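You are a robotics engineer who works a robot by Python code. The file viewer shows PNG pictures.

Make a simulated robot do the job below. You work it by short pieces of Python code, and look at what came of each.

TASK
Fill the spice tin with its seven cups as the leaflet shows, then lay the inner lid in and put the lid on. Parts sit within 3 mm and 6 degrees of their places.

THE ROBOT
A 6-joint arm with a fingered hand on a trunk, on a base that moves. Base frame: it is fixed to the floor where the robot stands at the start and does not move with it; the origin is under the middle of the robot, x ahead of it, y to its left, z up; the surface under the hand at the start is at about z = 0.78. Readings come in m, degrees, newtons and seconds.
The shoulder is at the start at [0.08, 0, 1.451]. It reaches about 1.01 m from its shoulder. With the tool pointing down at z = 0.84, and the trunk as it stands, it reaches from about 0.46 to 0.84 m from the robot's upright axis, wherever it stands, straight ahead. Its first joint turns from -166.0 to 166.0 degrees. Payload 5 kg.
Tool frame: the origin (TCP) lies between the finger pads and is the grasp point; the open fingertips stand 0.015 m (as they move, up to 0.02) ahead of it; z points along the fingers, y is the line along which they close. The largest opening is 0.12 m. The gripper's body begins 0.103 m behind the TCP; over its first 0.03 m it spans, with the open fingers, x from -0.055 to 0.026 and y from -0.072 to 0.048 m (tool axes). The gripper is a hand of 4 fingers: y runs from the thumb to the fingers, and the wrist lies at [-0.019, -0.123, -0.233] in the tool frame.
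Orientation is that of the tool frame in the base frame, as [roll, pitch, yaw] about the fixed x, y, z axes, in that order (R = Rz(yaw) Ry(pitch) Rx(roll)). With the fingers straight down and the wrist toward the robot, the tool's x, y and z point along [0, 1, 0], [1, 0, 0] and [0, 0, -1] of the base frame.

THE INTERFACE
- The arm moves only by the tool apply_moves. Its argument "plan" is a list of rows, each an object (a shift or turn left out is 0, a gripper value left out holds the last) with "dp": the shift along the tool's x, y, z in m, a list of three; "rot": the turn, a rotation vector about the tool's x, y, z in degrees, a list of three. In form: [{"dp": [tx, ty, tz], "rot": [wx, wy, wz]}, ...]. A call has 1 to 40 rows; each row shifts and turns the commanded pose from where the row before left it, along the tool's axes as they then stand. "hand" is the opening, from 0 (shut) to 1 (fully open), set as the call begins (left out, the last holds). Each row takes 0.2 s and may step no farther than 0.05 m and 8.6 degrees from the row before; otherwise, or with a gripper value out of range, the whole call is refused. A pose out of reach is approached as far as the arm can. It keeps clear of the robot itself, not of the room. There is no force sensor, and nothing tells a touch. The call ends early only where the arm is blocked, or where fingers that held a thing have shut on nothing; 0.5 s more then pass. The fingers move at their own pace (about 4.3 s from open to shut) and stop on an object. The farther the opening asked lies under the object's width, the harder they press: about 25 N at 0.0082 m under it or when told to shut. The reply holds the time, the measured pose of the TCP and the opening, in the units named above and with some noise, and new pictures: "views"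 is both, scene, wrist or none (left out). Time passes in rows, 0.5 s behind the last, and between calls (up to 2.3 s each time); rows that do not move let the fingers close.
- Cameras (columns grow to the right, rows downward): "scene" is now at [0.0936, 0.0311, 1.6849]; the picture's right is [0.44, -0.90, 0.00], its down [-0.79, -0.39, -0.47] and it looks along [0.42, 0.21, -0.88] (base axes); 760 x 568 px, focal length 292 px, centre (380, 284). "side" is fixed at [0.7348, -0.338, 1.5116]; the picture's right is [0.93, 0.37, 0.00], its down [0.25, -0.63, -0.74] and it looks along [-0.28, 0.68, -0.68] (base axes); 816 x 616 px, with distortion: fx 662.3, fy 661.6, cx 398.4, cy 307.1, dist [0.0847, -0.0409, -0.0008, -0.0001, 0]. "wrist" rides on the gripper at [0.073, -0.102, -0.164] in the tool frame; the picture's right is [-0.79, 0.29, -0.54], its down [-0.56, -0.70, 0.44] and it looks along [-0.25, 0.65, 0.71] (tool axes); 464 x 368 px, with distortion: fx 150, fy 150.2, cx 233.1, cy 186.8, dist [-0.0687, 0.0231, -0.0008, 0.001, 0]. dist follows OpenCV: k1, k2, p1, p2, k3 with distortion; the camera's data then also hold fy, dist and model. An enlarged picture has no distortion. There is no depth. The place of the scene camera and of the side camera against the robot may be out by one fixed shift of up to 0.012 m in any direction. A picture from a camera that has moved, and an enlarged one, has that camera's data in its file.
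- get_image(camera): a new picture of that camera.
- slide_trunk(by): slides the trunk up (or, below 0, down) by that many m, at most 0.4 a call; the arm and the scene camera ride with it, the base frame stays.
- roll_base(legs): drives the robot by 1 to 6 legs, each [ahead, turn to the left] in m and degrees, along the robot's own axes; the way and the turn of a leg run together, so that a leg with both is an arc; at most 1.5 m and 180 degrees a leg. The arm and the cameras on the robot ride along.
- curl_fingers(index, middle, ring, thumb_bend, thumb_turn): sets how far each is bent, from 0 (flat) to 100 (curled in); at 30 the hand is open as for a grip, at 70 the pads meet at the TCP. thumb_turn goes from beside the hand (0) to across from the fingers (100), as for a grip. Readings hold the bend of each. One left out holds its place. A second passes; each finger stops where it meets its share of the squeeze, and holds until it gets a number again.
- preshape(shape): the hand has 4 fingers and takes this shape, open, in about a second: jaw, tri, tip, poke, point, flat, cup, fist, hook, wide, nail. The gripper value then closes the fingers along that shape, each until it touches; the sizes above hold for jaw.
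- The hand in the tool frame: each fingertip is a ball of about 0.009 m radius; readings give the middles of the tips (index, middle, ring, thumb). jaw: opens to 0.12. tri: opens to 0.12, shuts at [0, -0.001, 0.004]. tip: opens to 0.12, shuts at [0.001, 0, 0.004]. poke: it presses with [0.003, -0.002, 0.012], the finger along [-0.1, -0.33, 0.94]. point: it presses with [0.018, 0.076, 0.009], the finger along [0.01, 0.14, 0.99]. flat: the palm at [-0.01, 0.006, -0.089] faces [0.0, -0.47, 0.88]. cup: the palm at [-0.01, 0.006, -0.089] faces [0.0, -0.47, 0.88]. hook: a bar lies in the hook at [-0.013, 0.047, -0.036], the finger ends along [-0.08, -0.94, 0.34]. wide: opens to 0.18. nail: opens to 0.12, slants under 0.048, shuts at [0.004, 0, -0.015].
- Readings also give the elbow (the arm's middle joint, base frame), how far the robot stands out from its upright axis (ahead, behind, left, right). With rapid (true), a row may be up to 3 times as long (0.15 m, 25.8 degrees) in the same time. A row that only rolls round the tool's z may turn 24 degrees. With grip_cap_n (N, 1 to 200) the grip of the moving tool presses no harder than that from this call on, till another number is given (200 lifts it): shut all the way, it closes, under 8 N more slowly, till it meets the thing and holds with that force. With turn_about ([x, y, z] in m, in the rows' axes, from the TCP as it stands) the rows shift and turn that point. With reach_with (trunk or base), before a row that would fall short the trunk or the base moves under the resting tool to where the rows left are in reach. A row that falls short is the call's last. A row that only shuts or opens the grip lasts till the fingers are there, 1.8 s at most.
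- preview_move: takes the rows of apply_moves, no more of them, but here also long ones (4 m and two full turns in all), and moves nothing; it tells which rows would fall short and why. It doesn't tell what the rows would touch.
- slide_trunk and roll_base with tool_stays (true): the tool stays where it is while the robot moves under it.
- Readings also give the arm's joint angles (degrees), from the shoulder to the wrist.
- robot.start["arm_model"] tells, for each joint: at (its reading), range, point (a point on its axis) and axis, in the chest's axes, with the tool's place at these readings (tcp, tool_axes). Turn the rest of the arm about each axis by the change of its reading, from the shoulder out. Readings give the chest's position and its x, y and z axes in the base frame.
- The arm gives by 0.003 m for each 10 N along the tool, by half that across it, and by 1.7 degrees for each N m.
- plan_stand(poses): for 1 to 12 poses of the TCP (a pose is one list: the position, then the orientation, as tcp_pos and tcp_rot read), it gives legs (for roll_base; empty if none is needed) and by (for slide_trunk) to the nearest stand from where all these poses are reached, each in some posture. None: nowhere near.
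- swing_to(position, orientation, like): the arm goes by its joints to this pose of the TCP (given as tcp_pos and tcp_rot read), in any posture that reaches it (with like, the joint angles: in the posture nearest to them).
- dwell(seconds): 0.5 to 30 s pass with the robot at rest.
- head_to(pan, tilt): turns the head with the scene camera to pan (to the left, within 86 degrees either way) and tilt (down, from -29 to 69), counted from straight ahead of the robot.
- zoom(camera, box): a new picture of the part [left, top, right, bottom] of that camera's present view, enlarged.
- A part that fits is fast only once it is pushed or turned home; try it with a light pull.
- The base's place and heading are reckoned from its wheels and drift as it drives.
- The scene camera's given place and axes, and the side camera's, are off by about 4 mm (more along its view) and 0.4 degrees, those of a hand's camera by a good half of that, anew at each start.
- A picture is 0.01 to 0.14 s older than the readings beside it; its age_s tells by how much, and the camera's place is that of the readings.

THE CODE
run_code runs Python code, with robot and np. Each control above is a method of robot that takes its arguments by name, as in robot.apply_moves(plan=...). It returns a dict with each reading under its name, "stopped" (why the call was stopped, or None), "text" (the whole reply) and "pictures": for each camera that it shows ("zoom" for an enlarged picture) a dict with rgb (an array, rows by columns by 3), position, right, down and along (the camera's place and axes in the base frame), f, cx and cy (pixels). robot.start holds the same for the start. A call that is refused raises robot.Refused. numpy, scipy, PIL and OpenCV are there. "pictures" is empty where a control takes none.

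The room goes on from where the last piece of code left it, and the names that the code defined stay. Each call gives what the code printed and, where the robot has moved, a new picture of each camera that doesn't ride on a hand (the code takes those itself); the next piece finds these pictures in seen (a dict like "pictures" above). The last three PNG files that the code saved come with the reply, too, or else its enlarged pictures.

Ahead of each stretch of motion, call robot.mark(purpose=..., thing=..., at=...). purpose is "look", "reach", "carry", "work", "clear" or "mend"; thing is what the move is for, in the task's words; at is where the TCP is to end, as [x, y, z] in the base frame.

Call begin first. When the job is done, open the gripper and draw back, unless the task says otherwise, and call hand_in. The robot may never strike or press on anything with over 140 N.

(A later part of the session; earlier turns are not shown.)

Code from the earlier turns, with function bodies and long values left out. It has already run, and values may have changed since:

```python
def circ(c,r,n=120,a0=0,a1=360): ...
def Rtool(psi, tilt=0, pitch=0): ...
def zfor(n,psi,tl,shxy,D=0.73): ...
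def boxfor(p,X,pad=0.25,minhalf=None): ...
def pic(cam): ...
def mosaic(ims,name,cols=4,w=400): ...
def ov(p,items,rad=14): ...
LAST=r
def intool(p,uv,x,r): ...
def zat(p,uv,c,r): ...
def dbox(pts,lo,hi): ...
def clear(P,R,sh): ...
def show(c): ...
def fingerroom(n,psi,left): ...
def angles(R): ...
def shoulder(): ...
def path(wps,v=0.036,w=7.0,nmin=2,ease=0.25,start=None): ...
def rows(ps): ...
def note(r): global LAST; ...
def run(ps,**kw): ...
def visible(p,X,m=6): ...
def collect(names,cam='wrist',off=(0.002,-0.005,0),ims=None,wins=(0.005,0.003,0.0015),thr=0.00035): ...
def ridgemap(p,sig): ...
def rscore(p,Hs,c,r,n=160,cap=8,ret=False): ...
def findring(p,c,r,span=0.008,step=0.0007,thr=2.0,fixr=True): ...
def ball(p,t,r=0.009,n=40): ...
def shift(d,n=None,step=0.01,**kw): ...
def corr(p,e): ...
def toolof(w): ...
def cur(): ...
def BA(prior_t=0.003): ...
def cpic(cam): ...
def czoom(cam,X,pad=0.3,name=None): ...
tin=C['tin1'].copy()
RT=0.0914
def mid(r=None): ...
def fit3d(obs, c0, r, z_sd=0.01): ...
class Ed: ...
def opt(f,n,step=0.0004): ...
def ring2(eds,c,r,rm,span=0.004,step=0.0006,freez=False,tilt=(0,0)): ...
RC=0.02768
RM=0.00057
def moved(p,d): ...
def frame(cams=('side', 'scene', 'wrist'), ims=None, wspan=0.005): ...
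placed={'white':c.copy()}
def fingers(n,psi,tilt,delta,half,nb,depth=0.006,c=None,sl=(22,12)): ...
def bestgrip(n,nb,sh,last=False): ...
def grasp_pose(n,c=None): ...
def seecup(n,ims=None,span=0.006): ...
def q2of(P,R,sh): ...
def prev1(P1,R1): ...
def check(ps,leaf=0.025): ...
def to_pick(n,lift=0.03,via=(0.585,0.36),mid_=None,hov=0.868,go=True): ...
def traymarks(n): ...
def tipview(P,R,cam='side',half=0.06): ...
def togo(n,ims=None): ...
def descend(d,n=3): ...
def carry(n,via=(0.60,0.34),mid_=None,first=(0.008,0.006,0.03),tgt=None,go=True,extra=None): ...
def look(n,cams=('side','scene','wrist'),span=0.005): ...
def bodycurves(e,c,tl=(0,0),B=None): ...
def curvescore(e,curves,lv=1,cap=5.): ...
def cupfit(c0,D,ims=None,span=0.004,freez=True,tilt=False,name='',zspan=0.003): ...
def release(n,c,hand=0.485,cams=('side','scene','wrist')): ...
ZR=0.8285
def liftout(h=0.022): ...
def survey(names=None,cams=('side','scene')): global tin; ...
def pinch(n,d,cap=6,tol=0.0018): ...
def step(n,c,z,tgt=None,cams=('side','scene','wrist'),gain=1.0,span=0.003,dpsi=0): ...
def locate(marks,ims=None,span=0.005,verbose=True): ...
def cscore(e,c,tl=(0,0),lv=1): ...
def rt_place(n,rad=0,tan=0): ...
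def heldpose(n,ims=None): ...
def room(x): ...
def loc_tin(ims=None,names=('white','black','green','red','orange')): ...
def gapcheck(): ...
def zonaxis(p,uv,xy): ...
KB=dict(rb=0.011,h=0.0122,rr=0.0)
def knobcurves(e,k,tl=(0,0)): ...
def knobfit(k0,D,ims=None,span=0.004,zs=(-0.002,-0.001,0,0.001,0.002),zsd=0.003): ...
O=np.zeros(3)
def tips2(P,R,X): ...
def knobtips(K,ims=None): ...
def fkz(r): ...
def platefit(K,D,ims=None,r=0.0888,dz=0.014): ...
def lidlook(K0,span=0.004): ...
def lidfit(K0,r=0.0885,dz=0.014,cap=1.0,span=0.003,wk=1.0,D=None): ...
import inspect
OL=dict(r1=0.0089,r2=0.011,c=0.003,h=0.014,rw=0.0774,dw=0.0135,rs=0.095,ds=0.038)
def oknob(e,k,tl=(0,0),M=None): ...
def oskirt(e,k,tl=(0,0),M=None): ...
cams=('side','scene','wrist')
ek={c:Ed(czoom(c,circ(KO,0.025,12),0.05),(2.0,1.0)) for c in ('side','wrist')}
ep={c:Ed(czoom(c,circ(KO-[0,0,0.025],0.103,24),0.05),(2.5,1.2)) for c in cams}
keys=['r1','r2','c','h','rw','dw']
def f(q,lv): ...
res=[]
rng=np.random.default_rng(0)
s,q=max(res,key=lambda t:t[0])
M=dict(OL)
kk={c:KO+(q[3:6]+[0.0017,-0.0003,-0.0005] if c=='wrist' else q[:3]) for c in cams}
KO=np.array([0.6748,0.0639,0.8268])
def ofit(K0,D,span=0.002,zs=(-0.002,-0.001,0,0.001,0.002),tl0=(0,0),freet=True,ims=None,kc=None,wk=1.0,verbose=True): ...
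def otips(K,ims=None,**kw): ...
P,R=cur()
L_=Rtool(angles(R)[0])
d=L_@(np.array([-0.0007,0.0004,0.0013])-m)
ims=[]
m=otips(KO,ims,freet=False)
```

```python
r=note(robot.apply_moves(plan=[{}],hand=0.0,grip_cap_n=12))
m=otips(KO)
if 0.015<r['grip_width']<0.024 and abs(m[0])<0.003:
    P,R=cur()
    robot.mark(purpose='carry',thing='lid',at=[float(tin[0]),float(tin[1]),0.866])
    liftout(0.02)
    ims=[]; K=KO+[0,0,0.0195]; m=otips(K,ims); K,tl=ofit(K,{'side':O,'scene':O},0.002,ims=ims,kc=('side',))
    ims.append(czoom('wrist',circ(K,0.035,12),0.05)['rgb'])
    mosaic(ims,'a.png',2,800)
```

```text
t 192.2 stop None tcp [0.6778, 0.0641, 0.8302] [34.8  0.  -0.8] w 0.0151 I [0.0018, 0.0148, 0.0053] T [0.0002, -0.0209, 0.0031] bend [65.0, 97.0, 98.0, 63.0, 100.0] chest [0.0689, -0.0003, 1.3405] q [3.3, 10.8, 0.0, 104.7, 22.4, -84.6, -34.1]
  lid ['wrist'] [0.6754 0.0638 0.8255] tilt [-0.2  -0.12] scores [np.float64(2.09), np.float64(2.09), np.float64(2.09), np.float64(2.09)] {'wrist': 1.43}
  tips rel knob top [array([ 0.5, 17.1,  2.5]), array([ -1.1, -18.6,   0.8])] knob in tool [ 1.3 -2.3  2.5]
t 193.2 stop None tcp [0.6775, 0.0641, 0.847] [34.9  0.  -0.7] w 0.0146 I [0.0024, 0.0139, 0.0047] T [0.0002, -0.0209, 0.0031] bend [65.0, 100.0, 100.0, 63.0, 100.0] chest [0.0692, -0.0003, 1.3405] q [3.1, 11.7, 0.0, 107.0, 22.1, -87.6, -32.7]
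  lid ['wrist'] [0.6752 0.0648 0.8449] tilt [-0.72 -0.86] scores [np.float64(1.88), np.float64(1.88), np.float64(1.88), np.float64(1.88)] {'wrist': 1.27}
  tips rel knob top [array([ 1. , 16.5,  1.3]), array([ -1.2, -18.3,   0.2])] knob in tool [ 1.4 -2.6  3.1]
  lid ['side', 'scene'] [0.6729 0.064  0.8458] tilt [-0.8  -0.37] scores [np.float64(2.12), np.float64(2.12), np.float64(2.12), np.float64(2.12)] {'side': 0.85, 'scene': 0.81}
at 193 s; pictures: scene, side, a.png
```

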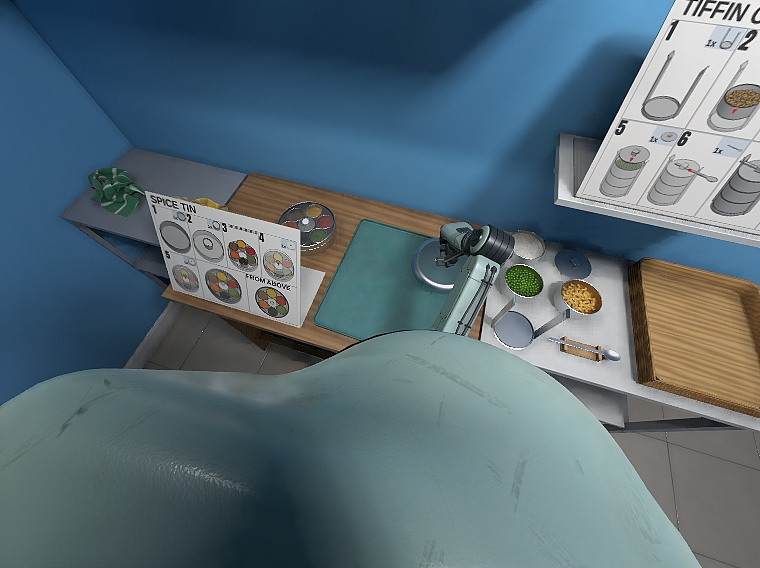

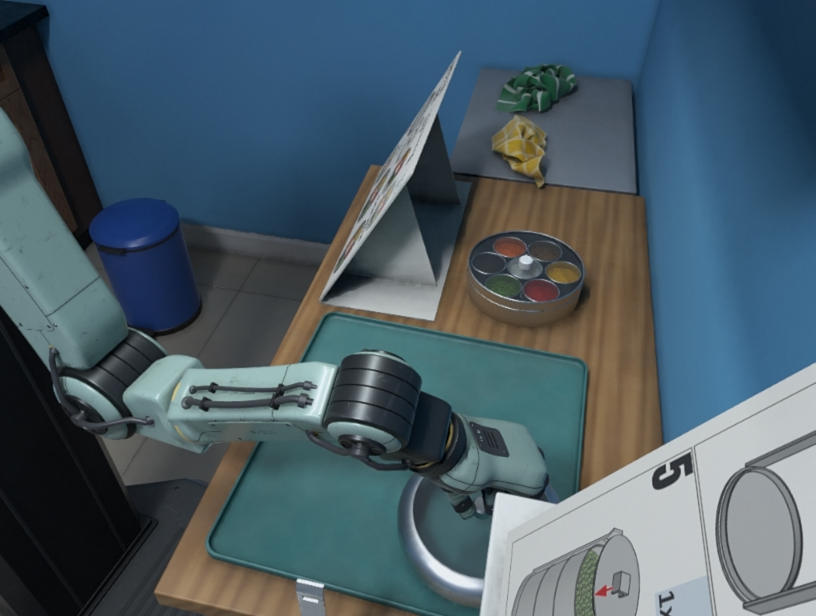

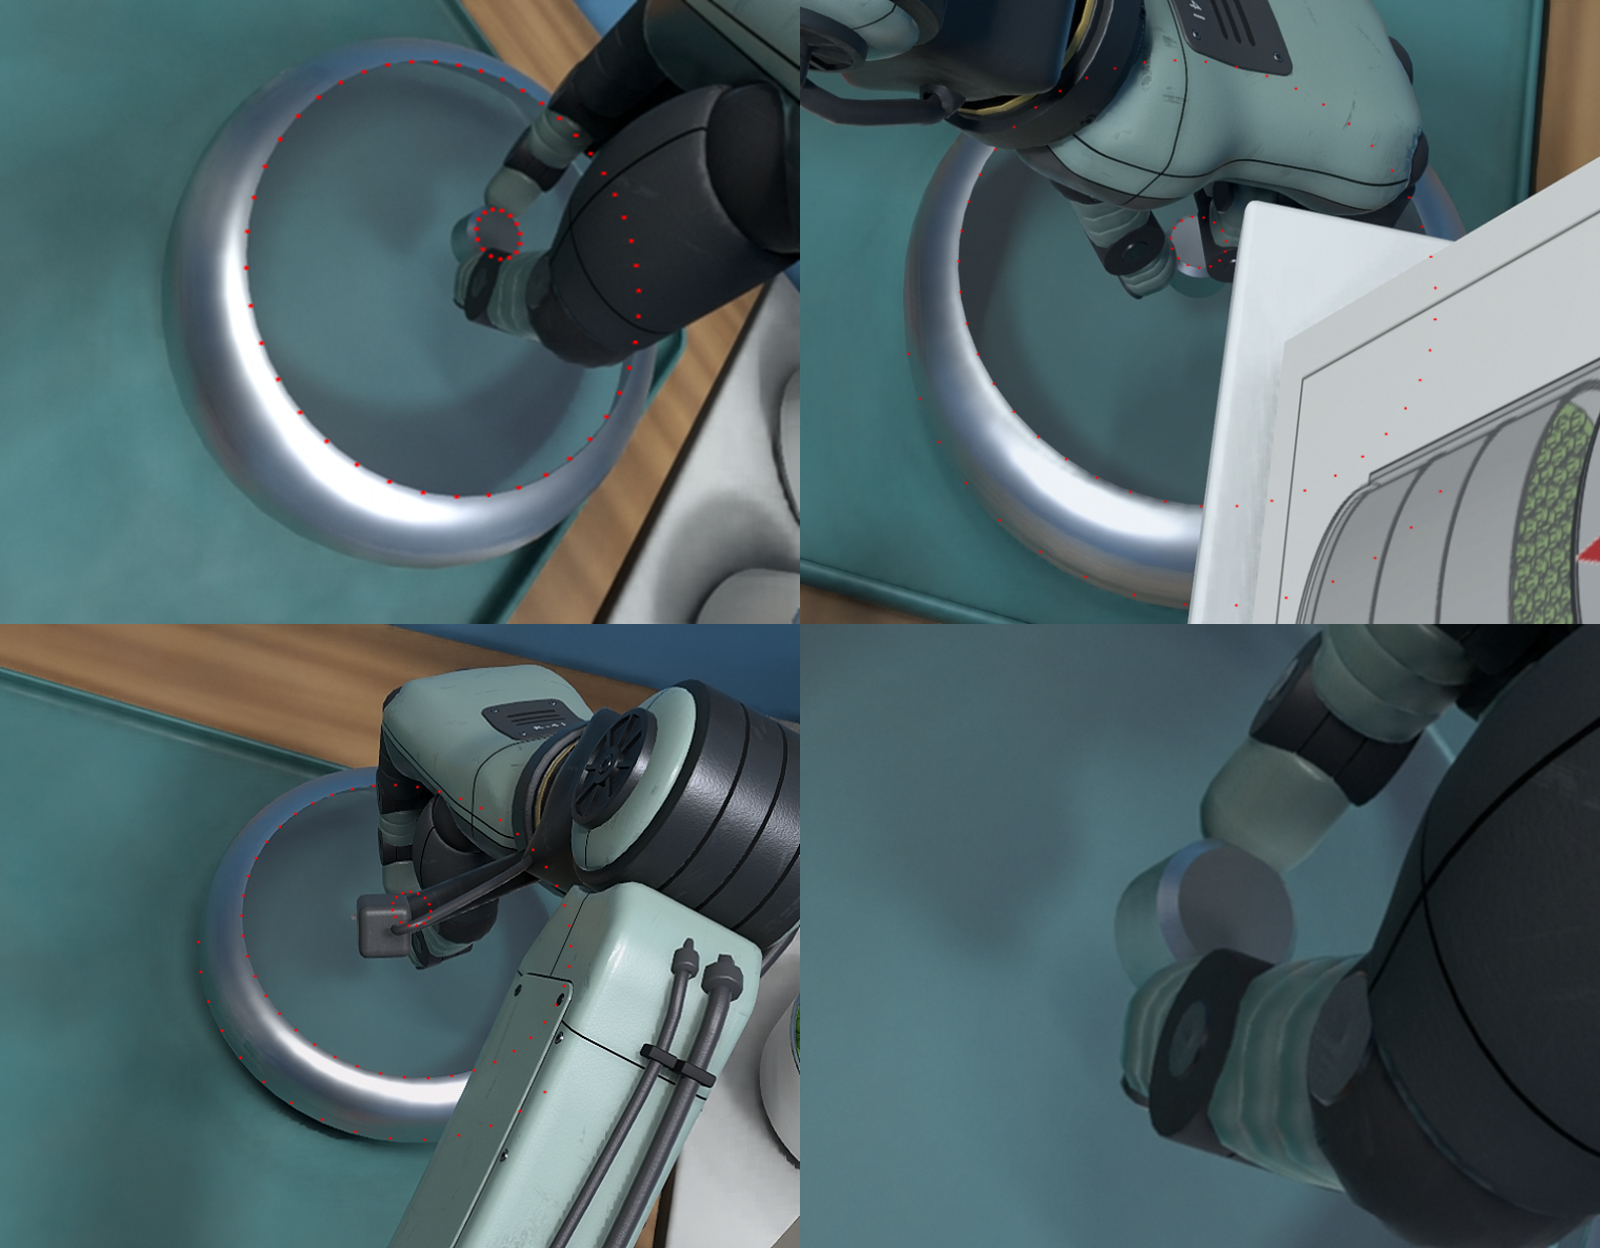

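```python
def inhand(ims=None):
    P,R=cur(); k,tl=ofit(P+R@KT,{'wrist':O},0.001,ims=ims,verbose=False); L_=Rtool(angles(R)[0]); kt=(k-P)@R
    nt=np.r_[tl,1]@R
    print('  knob in tool',(kt*1e3).round(1),'lid tilt in tool',np.degrees(nt[:2]).round(2),'in base',np.degrees(tl).round(2)); return kt,np.degrees(nt[:2])
KT=np.array([0.0014,-0.0026,0.0031]); kt0,t0=inhand()
D0=frame(('side','scene'))
ps=path([[0.66,0.15,0.868,48,0,0.0],[0.636,0.30,0.892,70,0,0.25],[0.619,0.46,0.897,86,0,0.25],[0.6157,0.5187,0.888,88,0,0.25]],v=0.028,w=5.5)
for P,R in ps: print(P.round(4),angles(R).round(1))
ok=check(ps)
i=max(j for j,(P,R) in enumerate(ps) if P[1]<0.245)
print(ok,i)
```

```text
knob in tool [ 1.4 -2.6  3.1] lid tilt in tool [ 0.07 -0.29] in base [-0.83 -0.61]
  side tin [-0.1  0.3  0. ] 1.58
  scene tin [-0.5  0.3  0. ] 1.49
[0.6781 0.0651 0.8481] [34.9  0.1 -0.7]
[0.6776 0.0673 0.8487] [35.2  0.1 -0.7]
[0.676  0.074  0.8504] [36.3  0.1 -0.6]
[0.6735 0.0851 0.8533] [38.   0.1 -0.5]
[0.67   0.1007 0.8571] [40.5  0.  -0.3]
[0.6657 0.1208 0.8619] [43.6  0.  -0.2]
[0.6609 0.1454 0.8671] [47.3  0.  -0. ]
[0.6561 0.1713 0.8722] [51.3  0.   0.1]
[0.6515 0.1973 0.8774] [55.3  0.   0.1]
[0.6472 0.2234 0.8824] [59.3  0.   0.2]
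[0.6431 0.2496 0.8867] [63.3  0.   0.2]
[0.6392 0.2759 0.8901] [67.   0.   0.2]
[0.6357 0.3025 0.8921] [70.3  0.   0.2]
[0.6323 0.3291 0.8935] [73.5  0.   0.2]
[0.6291 0.3558 0.8946] [76.7  0.   0.3]
[0.6261 0.3825 0.8956] [79.7  0.   0.3]
[0.6233 0.4092 0.8964] [82.4  0.   0.2]
[0.6209 0.436  0.8969] [84.6  0.   0.3]
[0.6189 0.4614 0.897 ] [86.1  0.   0.2]
[0.6176 0.4823 0.8952] [87.   0.   0.2]
[0.6167 0.4983 0.8923] [87.5  0.   0.2]
[0.6161 0.5097 0.8899] [87.8  0.   0.2]
[0.6158 0.5165 0.8885] [88.   0.   0.2]
[0.6157 0.5187 0.888 ] [88.   0.   0.3]
23 rows leaf 41 axis 107 shelf 85 tiffin 67 table 108 cups 68 wall 134 q6 95 D 504 Dmax 661 | every row is in reach
True 9
at 193 s; pictures: scene, side, 1784_zoom.png, 1786_zoom.png, 1788_zoom.png
```

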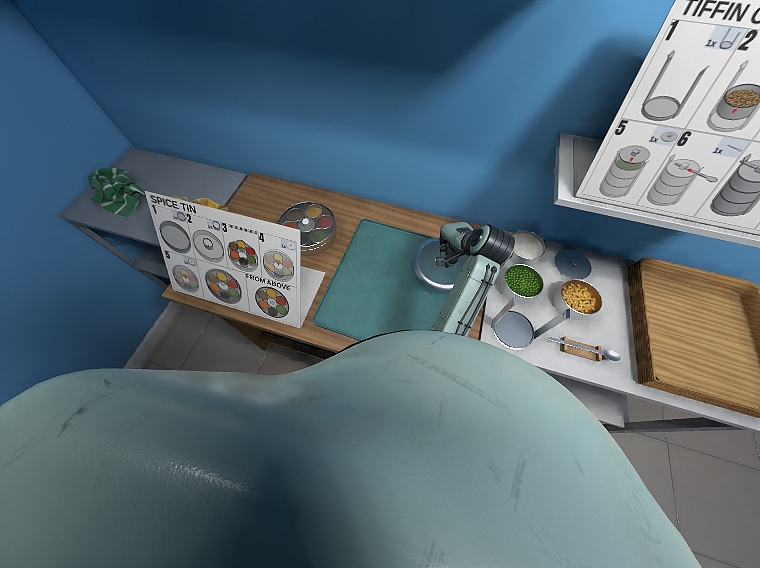

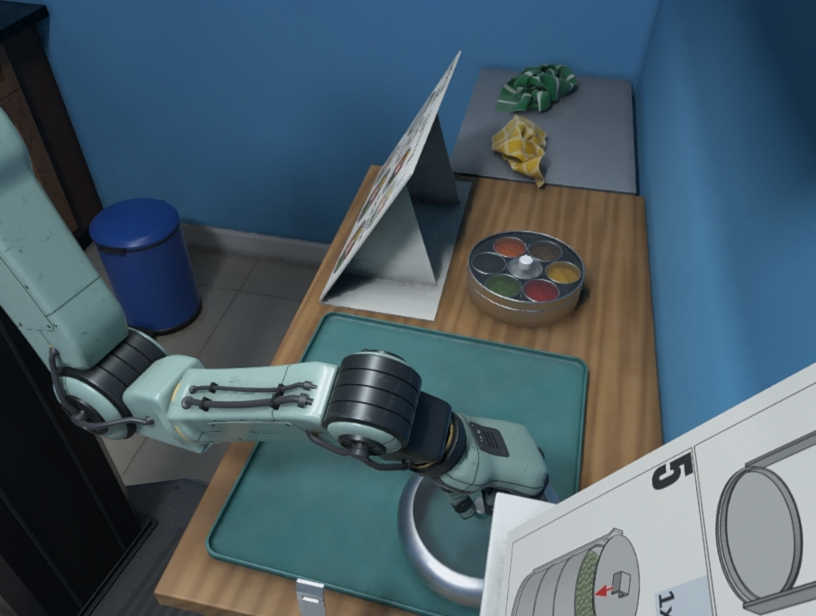

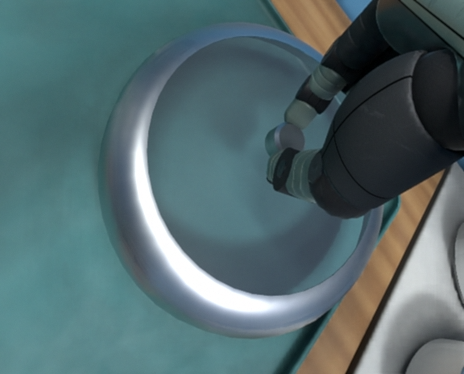

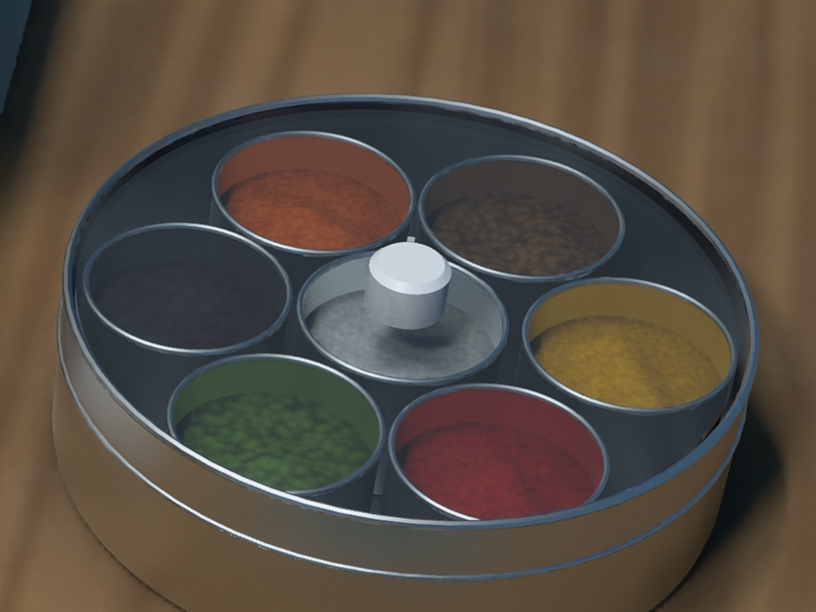

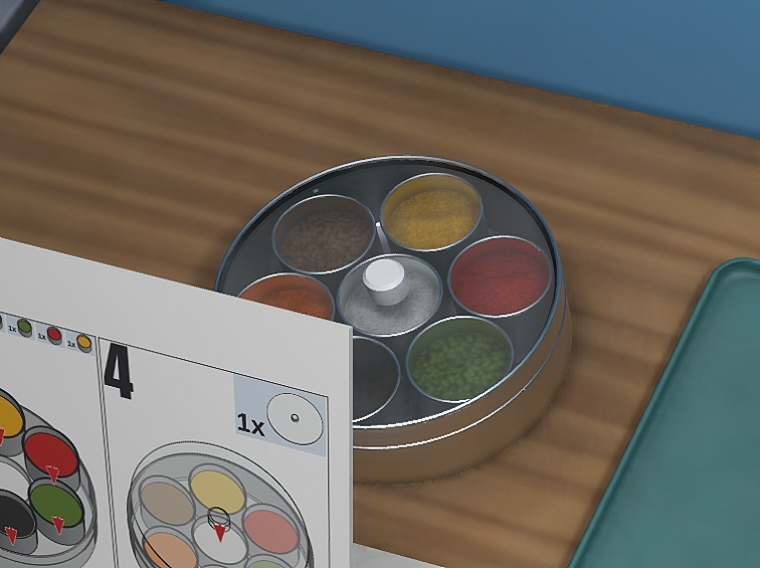

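```python
REFX=np.r_[circ(tin+[0,0,0.03],0.1,24),circ(tin-[0,0,0.055],0.1,24)]
REF={c:moved(czoom(c,REFX,0.03),D0[c]) for c in D0}; eR={c:Ed(p,(2.0,0.9)) for c,p in REF.items()}
def arc(e,c,r,frac=0.85,tl=(0,0),n=80):
    nn=np.r_[tl,1.]; nn/=np.linalg.norm(nn); v=e.p['position']-c; v-=nn*(v@nn); D_=np.linalg.norm(v); v/=D_; s_=np.cross(nn,v); a0=np.arccos(min(0.99,r/D_))
    a=np.linspace(-a0*frac,a0*frac,n); return [e.pr(c+r*(np.outer(np.cos(a),v)+np.outer(np.sin(a),s_)))]
for nm,zr in (('bead',np.arange(0.012,0.022,0.0002)),('foot',np.arange(0.046,0.058,0.0002))):
    L=sorted([(sum(curvescore(e,arc(e,tin-[0,0,dz],r),1,2.) for e in eR.values()),r,dz) for r in np.arange(0.089,0.096,0.0002) for dz in zr],reverse=True)[:6]; print(nm,np.array(L).round(4).tolist())
    if nm=='bead': BEAD=L[0][1:]
    else: FOOT=L[0][1:]
ims=[ov(e.p,[(u[::4],(255,0,0)) for u in arc(e,tin-[0,0,BEAD[1]],BEAD[0])+arc(e,tin-[0,0,FOOT[1]],FOOT[0])],12) for e in eR.values()]
ps=path([[0.664,0.13,0.862,45,0,-0.1],[0.647,0.225,0.882,59,0,0.2]],v=0.028,w=5.5)
assert check(ps); run(ps)
kt1,t1=inhand(ims)
if abs(kt1[2]-kt0[2])<0.0008 and np.abs(t1-t0).max()<1.2:
    ps=path([[0.636,0.30,0.893,70,0,0.25],[0.619,0.46,0.897,86,0,0.25],[0.6157,0.5187,0.886,88,0,0.25]],v=0.028,w=5.5)
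    assert check(ps); run(ps)
    kt2,t2=inhand(ims)
    P,R=cur(); K,tl=ofit(np.r_[tin[:2],0.8856],D0,0.003,ims=ims,kc=('scene',)); print('off',((K-tin)*1e3).round(1))
mosaic(ims,'a.png',2,800)
```

```text
bead [[4.1911, 0.0926, 0.0178], [4.1549, 0.0928, 0.0176], [4.1474, 0.0924, 0.018], [4.1148, 0.0916, 0.0176], [4.1031, 0.0924, 0.0182], [4.0941, 0.0914, 0.0178]]
foot [[2.1207, 0.0914, 0.053], [2.1055, 0.0916, 0.0528], [2.1051, 0.0912, 0.0532], [2.1046, 0.0912, 0.0534], [2.0933, 0.0914, 0.0532], [2.0799, 0.091, 0.0536]]
8 rows leaf 192 axis 298 shelf 85 tiffin 67 table 108 cups 68 wall 156 q6 94 D 505 Dmax 516 | every row is in reach
t 195.2 stop None tcp [0.6456, 0.2231, 0.8792] [59.4  0.   0.8] w 0.0146 I [0.0024, 0.0139, 0.0047] T [0.0002, -0.0209, 0.0031] bend [65.0, 100.0, 100.0, 63.0, 100.0] chest [0.0691, -0.0002, 1.3405] q [-13.7, 17.4, 0.0, 105.1, 25.0, -94.8, -37.3]
  knob in tool [ 1.4 -2.6  3.2] lid tilt in tool [ 0.59 -0.6 ] in base [-0.45  0.46]
15 rows leaf 41 axis 106 shelf 174 tiffin 160 table 117 cups 89 wall 134 q6 95 D 518 Dmax 661 | every row is in reach
t 198.6 stop None tcp [0.6149, 0.5187, 0.8888] [87.9 -0.2 -0.1] w 0.0135 I [0.0019, 0.0156, 0.006] T [0.0014, -0.0205, 0.0032] bend [64.0, 100.0, 100.0, 63.0, 100.0] chest [0.0686, -0.0, 1.3407] q [-39.4, 39.1, 0.0, 69.5, 27.0, -82.8, -45.8]
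  knob in tool [ 1.9 -2.   2.9] lid tilt in tool [-0.12  2.1 ] in base [0.13 1.96]
  lid ['side', 'scene'] [0.6127 0.5122 0.8876] tilt [-0.3   0.27] scores [np.float64(2.0), np.float64(2.0), np.float64(2.0), np.float64(2.0)] {'side': 0.88, 'scene': 0.5}
off [-0.3  0.5 52. ]
at 199 s; pictures: scene, side, a.png
```

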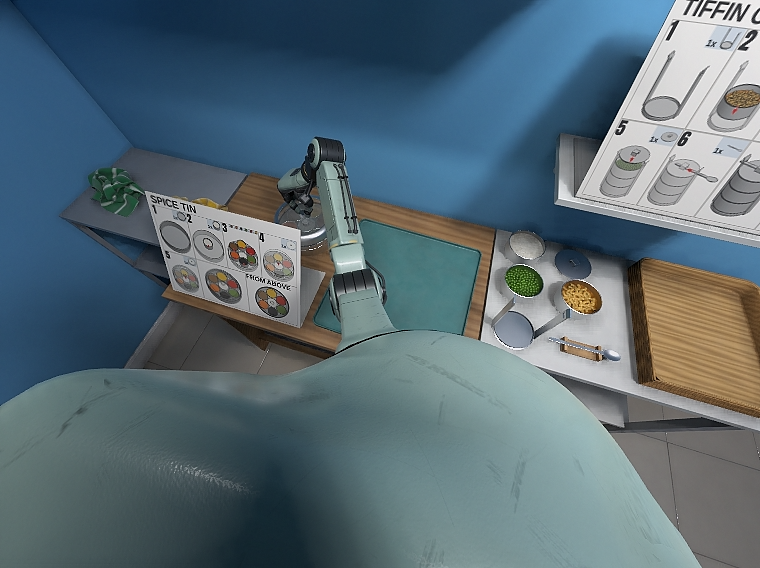

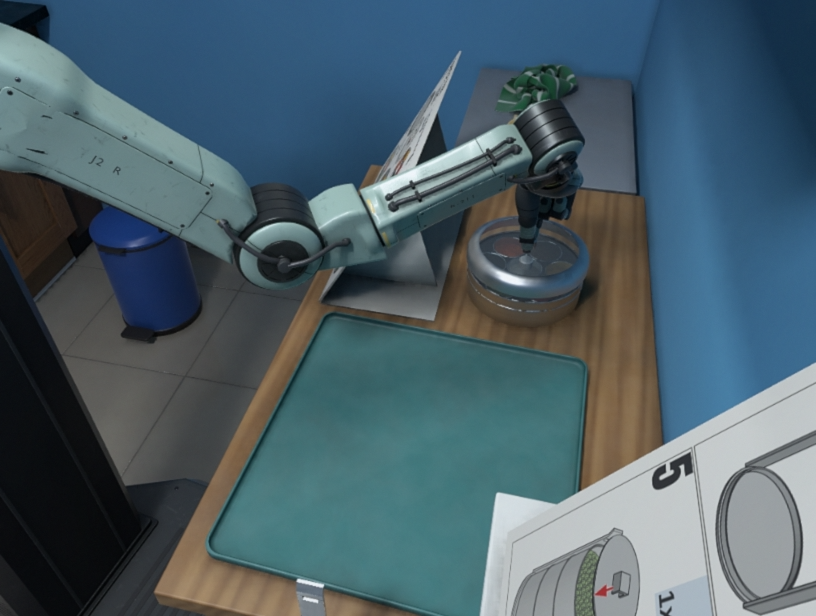

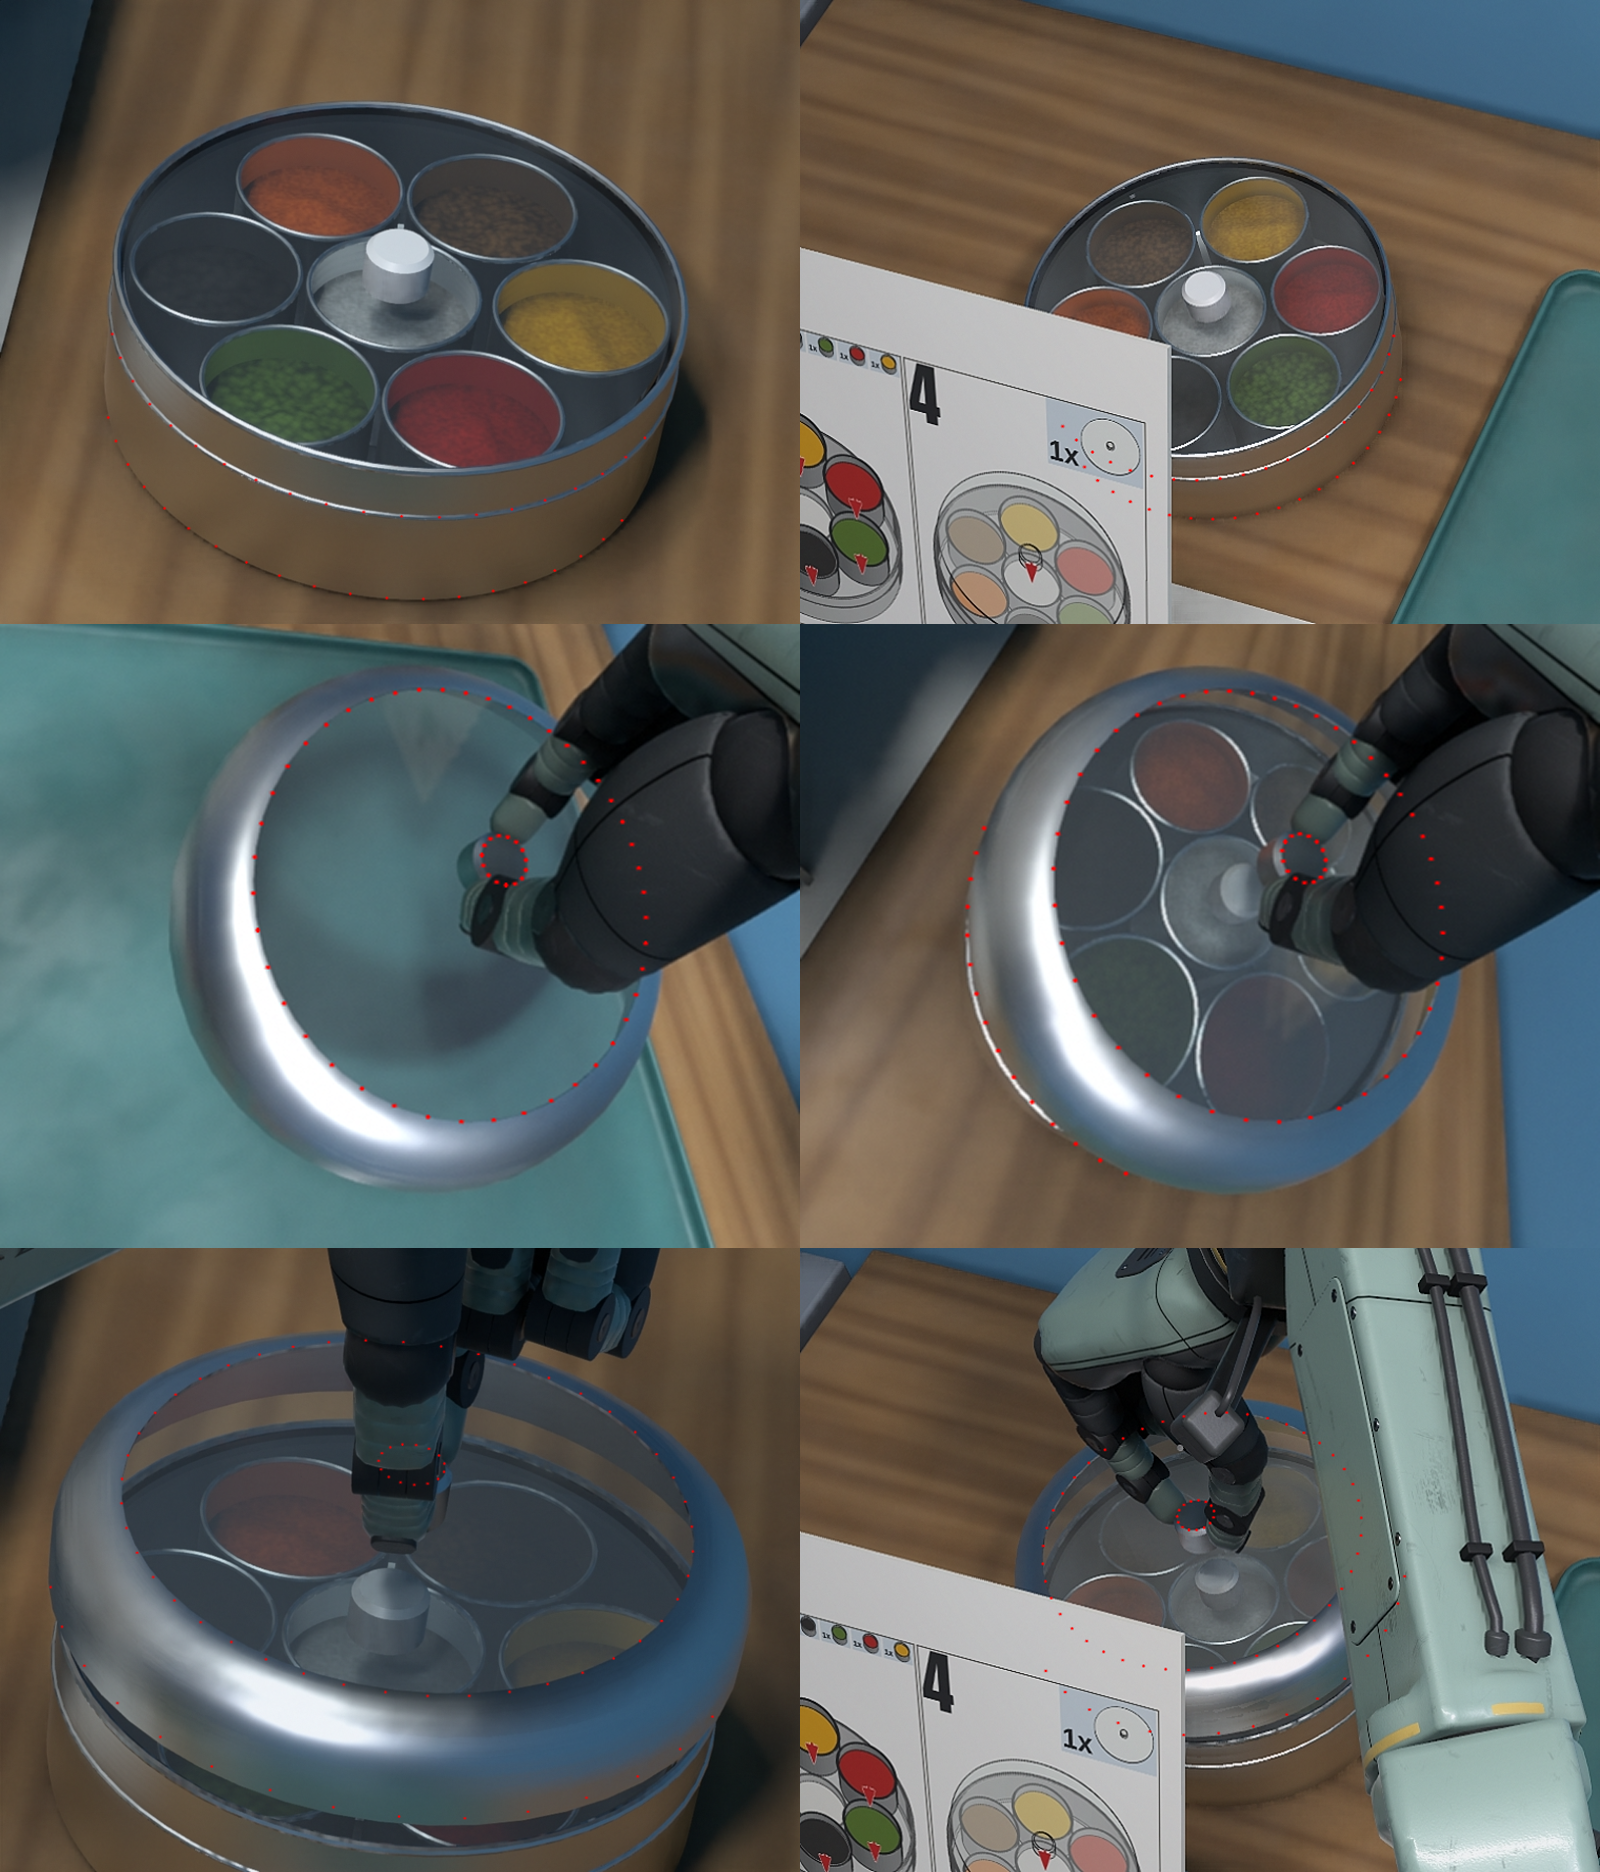

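```python
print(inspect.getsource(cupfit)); print(RT,RM)
def wristD(ims=None,g0=np.array([0.001,0.005,-0.0025])):
    e=Ed(czoom('wrist',circ(tin+[0,0,0.01],0.1,24),0.05),(2.0,0.9))
    f=lambda d,lv: sum(e.score(np.r_[placed[n][:2],ZR]+d,RC,RCM,lv) for n in ('orange','green','red','black','white'))
    g=np.arange(-0.004,0.0041,0.001); L=sorted([g0+[x,y,z] for x in g for y in g for z in g[::2]],key=lambda d:-f(d,0))[:3]; res=[]
    for q in L:
        d,s=opt(lambda x:f(q+x,1),3); res.append((s,q+d))
    s,d=max(res,key=lambda t:t[0]); print('  wrist offset',(d*1e3).round(1),round(s,2))
    return -d
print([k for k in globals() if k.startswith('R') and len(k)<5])
```

```text
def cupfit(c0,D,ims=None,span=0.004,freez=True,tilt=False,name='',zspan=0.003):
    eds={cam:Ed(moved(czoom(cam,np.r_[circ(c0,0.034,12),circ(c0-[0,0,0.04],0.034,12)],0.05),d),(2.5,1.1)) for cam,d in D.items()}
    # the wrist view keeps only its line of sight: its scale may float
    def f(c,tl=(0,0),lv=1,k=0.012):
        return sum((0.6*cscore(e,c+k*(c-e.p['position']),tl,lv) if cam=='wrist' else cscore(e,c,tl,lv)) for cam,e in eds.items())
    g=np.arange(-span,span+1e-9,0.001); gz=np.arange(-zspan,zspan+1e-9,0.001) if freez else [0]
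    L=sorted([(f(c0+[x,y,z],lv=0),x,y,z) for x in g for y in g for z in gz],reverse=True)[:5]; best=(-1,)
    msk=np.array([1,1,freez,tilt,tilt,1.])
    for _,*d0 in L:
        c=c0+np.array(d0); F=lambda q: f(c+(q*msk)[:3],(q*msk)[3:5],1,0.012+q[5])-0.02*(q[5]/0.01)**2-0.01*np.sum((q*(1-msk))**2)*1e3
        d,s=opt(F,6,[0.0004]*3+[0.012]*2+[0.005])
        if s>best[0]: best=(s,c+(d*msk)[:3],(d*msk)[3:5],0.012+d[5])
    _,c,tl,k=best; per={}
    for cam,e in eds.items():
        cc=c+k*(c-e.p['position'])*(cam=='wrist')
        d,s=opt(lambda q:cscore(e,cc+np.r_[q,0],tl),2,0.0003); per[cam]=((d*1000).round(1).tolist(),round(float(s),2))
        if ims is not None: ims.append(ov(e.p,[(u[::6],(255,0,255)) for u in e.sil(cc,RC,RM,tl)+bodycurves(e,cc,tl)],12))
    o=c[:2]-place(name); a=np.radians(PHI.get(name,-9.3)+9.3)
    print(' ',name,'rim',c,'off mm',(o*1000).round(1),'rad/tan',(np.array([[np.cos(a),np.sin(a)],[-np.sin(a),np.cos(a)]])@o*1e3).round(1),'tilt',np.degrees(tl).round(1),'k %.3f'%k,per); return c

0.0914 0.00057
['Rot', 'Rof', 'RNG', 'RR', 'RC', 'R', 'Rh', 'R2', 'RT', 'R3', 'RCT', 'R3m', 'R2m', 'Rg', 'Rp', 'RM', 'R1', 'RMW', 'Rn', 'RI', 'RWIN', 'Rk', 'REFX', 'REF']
at 199 s; pictures: none, as the robot has not moved
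```

```python
RCM=RM
DW=dict(D0,wrist=wristD())
ims=[]; K,tl=ofit(K,DW,0.001,zs=(-0.001,0,0.001),kc=('scene','wrist'))
e=Ed(moved(czoom('side',REFX+[0,0,0.01],0.06),D0['side']),(2.0,0.9)); es=Ed(moved(czoom('scene',REFX,0.03),D0['scene']),(2.0,0.9))
def farc(e,c,r,tl,half=50):
    nn=np.r_[tl,1.]; nn/=np.linalg.norm(nn); v=e.p['position']-c; v-=nn*(v@nn); v/=np.linalg.norm(v); s_=np.cross(nn,v)
    a=np.pi+np.radians(np.linspace(-half,half,80)); return [e.pr(c+r*(np.outer(np.cos(a),v)+np.outer(np.sin(a),s_)))]
nn=np.r_[tl,1]
L=sorted([(sum(curvescore(x,arc(x,K-nn*dz,r,0.95,tl),1,2.) for x in (e,es)),r,dz) for r in np.arange(0.093,0.099,0.0002) for dz in np.arange(0.036,0.044,0.0002)],reverse=True)[:4]; print('near',np.array(L).round(4).tolist())
L2=sorted([(curvescore(e,farc(e,K-nn*dz,r,tl),1,2.),r,dz) for r in np.arange(0.091,0.099,0.0002) for dz in np.arange(0.036,0.044,0.0002)],reverse=True)[:4]; print('far',np.array(L2).round(4).tolist())
print('skirt centre - tin',((K-nn*0.039-tin)*1e3).round(1))
ims=[ov(x.p,[(u[::4],(255,0,0)) for u in arc(x,K-nn*L[0][2],L[0][1],0.95,tl)+farc(x,K-nn*L2[0][2],L2[0][1],tl)+x.sil(K-nn*OL['dw'],OL['rw'],0,tl)],12) for x in (e,es)]
mosaic(ims,'a.png',2,950)
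```

```text
wrist offset [-1.1  5.3 -3.2] 4.03
  lid ['side', 'scene', 'wrist'] [0.6128 0.5123 0.8876] tilt [-0.3   0.38] scores [np.float64(2.86), np.float64(2.86), np.float64(2.86), np.float64(2.86)] {'side': 0.9, 'scene': 0.45, 'wrist': 0.84}
near [[2.9249, 0.0954, 0.0416], [2.9237, 0.0958, 0.0412], [2.9129, 0.0956, 0.0414], [2.8727, 0.0958, 0.041]]
far [[1.2667, 0.0948, 0.0438], [1.2633, 0.0946, 0.0436], [1.2504, 0.0944, 0.0434], [1.2406, 0.095, 0.0438]]
skirt centre - tin [ 0.1  0.3 13.1]
at 199 s; pictures: a.png
```

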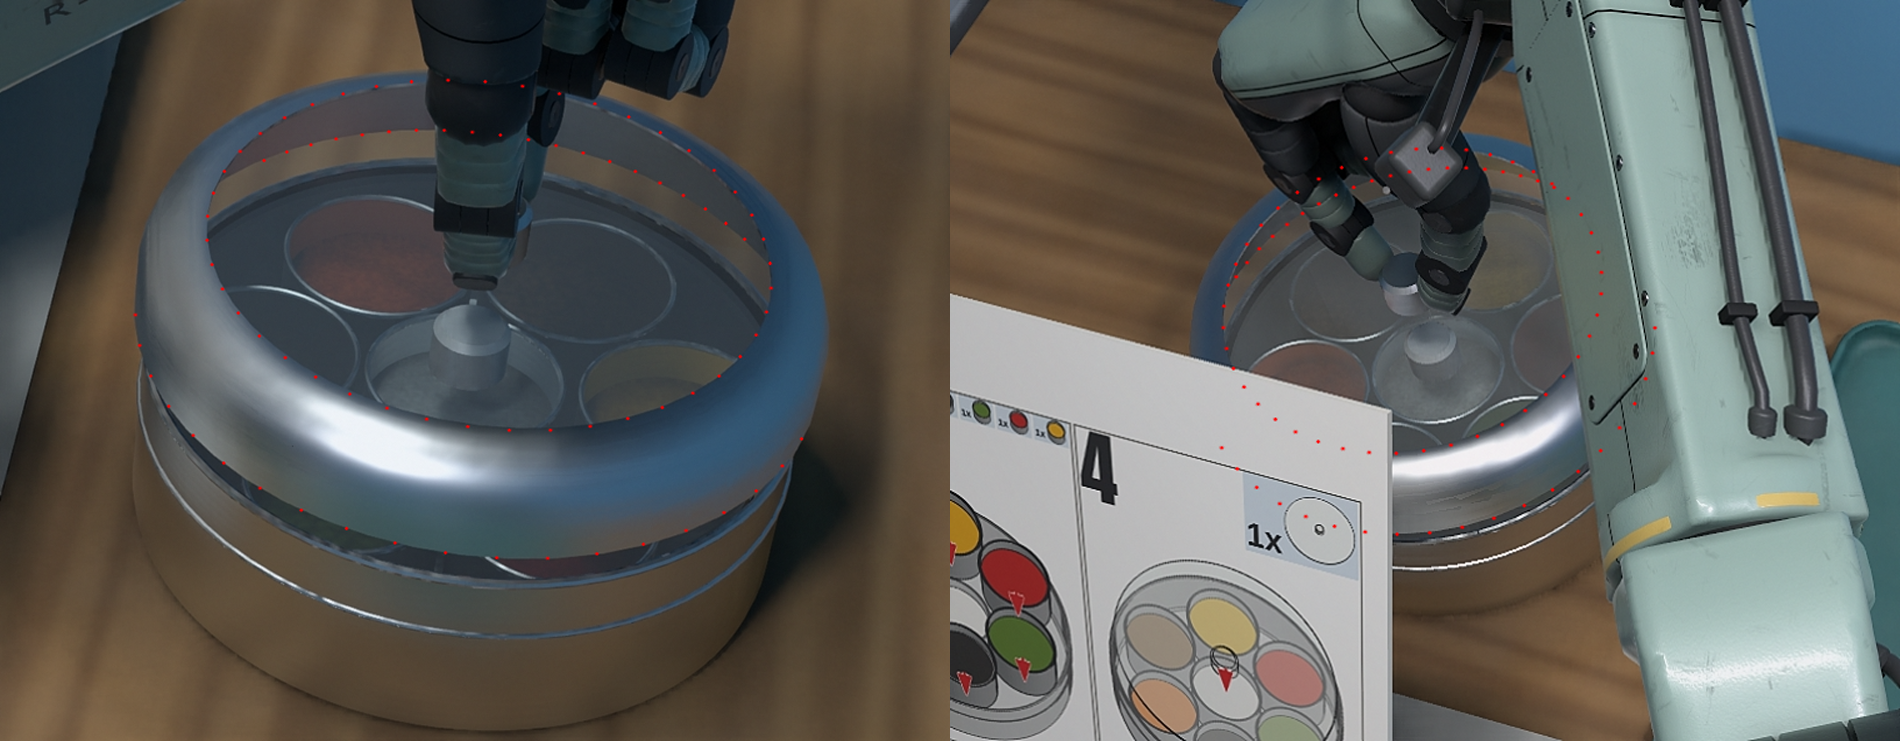

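```python
OL.update(rs=0.0956,ds=0.0414,ri=0.0926)
def seat(K0,tl0=(0,0),span=0.001,zs=(-0.002,-0.001,0,0.001,0.002),far=True,name='a.png'):
    DW=dict(D0,wrist=wristD())
    ek={c:Ed(moved(czoom(c,circ(K0-d,0.028,12),0.05),d),(2.0,1.0)) for c,d in DW.items()}
    ep={c:Ed(moved(czoom(c,REFX-d,0.03),d),(2.2,1.0)) for c,d in DW.items()}
    def f(q,lv):
        k=K0+q[:3]; tl=np.array(tl0)+q[3:5]; nn=np.r_[tl,1]
        s=sum(curvescore(e,oknob(e,k,tl),lv) for e in ek.values())+sum(e.score(k-nn*OL['dw'],OL['rw'],0,lv,tl) for e in ep.values())
        s+=0.4*sum(curvescore(ep[c],arc(ep[c],k-nn*OL['ds'],OL['rs'],0.95,tl),lv) for c in D0)
        return s
    g=np.arange(-span,span+1e-9,0.001); L=sorted([np.array([x,y,z,0,0]) for x in g for y in g for z in zs],key=lambda q:-f(q,0))[:4]; res=[]
    for q in L:
        for lv in (0,1):
            d,s=opt(lambda x:f(q+x,lv),5,[0.0004]*3+[0.005]*2); q=q+d
        res.append((s,q))
    res.sort(key=lambda t:-t[0]); s,q=res[0]; k=K0+q[:3]; tl=np.array(tl0)+q[3:5]; nn=np.r_[tl,1]
    ft=lambda d,lv: sum(curvescore(ep[c],arc(ep[c],tin+d-[0,0,B[1]],B[0]),lv,2.) for c in D0 for B in (BEAD,FOOT))
    dt=max([np.array([x,y,z]) for x in np.arange(-0.002,0.0021,0.0005) for y in np.arange(-0.002,0.0021,0.0005) for z in (0,0.001,0.002,0.003)],key=lambda d:ft(d,0)); d,s2=opt(lambda x:ft(dt+x,1),3); dt=dt+d
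    print('  knob',k,'tilt',np.degrees(tl).round(2),'skirt centre - tin rim',((k-nn*OL['ds']-tin)*1e3).round(1),'scores',[round(float(r[0]),2) for r in res],'| tin shift',(dt*1e3).round(1),round(s2,2))
    ims=[ov(e.p,[(u[::5],(255,0,0)) for u in arc(e,k-nn*OL['ds'],OL['rs'],0.95,tl)+e.sil(k-nn*OL['dw'],OL['rw'],0,tl)+oknob(e,k,tl)[:1]],9) for e in ep.values()]+[ek['wrist'].p['rgb']]
    mosaic(ims,name,2,850); return k,tl
K,tl=seat(K,tl)
d=np.array([0,-0.0002,-0.008]); descend(d,3)
K,tl=seat(K+d,tl)
```

```text
wrist offset [-1.1  5.3 -3.2] 3.91
  knob [0.6129 0.5124 0.8874] tilt [-0.2   0.44] skirt centre - tin rim [ 0.1  0.4 10.5] scores [3.83, 3.83, 3.83, 3.83] | tin shift [ 0.9 -0.4 -0.8] 4.81
t 199.6 stop None tcp [0.6145, 0.518, 0.8806] [87.9 -0.2 -0.2] w 0.0135 I [0.0019, 0.0156, 0.006] T [0.0014, -0.0205, 0.0032] bend [64.0, 100.0, 100.0, 63.0, 100.0] chest [0.0688, -0.0001, 1.3407] q [-39.3, 38.9, 0.0, 68.6, 27.2, -81.7, -46.4]
  wrist offset [-1.   4.4 -3.6] 4.0
  knob [0.6135 0.5125 0.8796] tilt [-0.15  0.64] skirt centre - tin rim [0.6 0.4 2.6] scores [3.66, 3.66, 3.65, 3.65] | tin shift [ 0.8 -1.8  0.4] 4.45
at 200 s; pictures: scene, side, a.png
```

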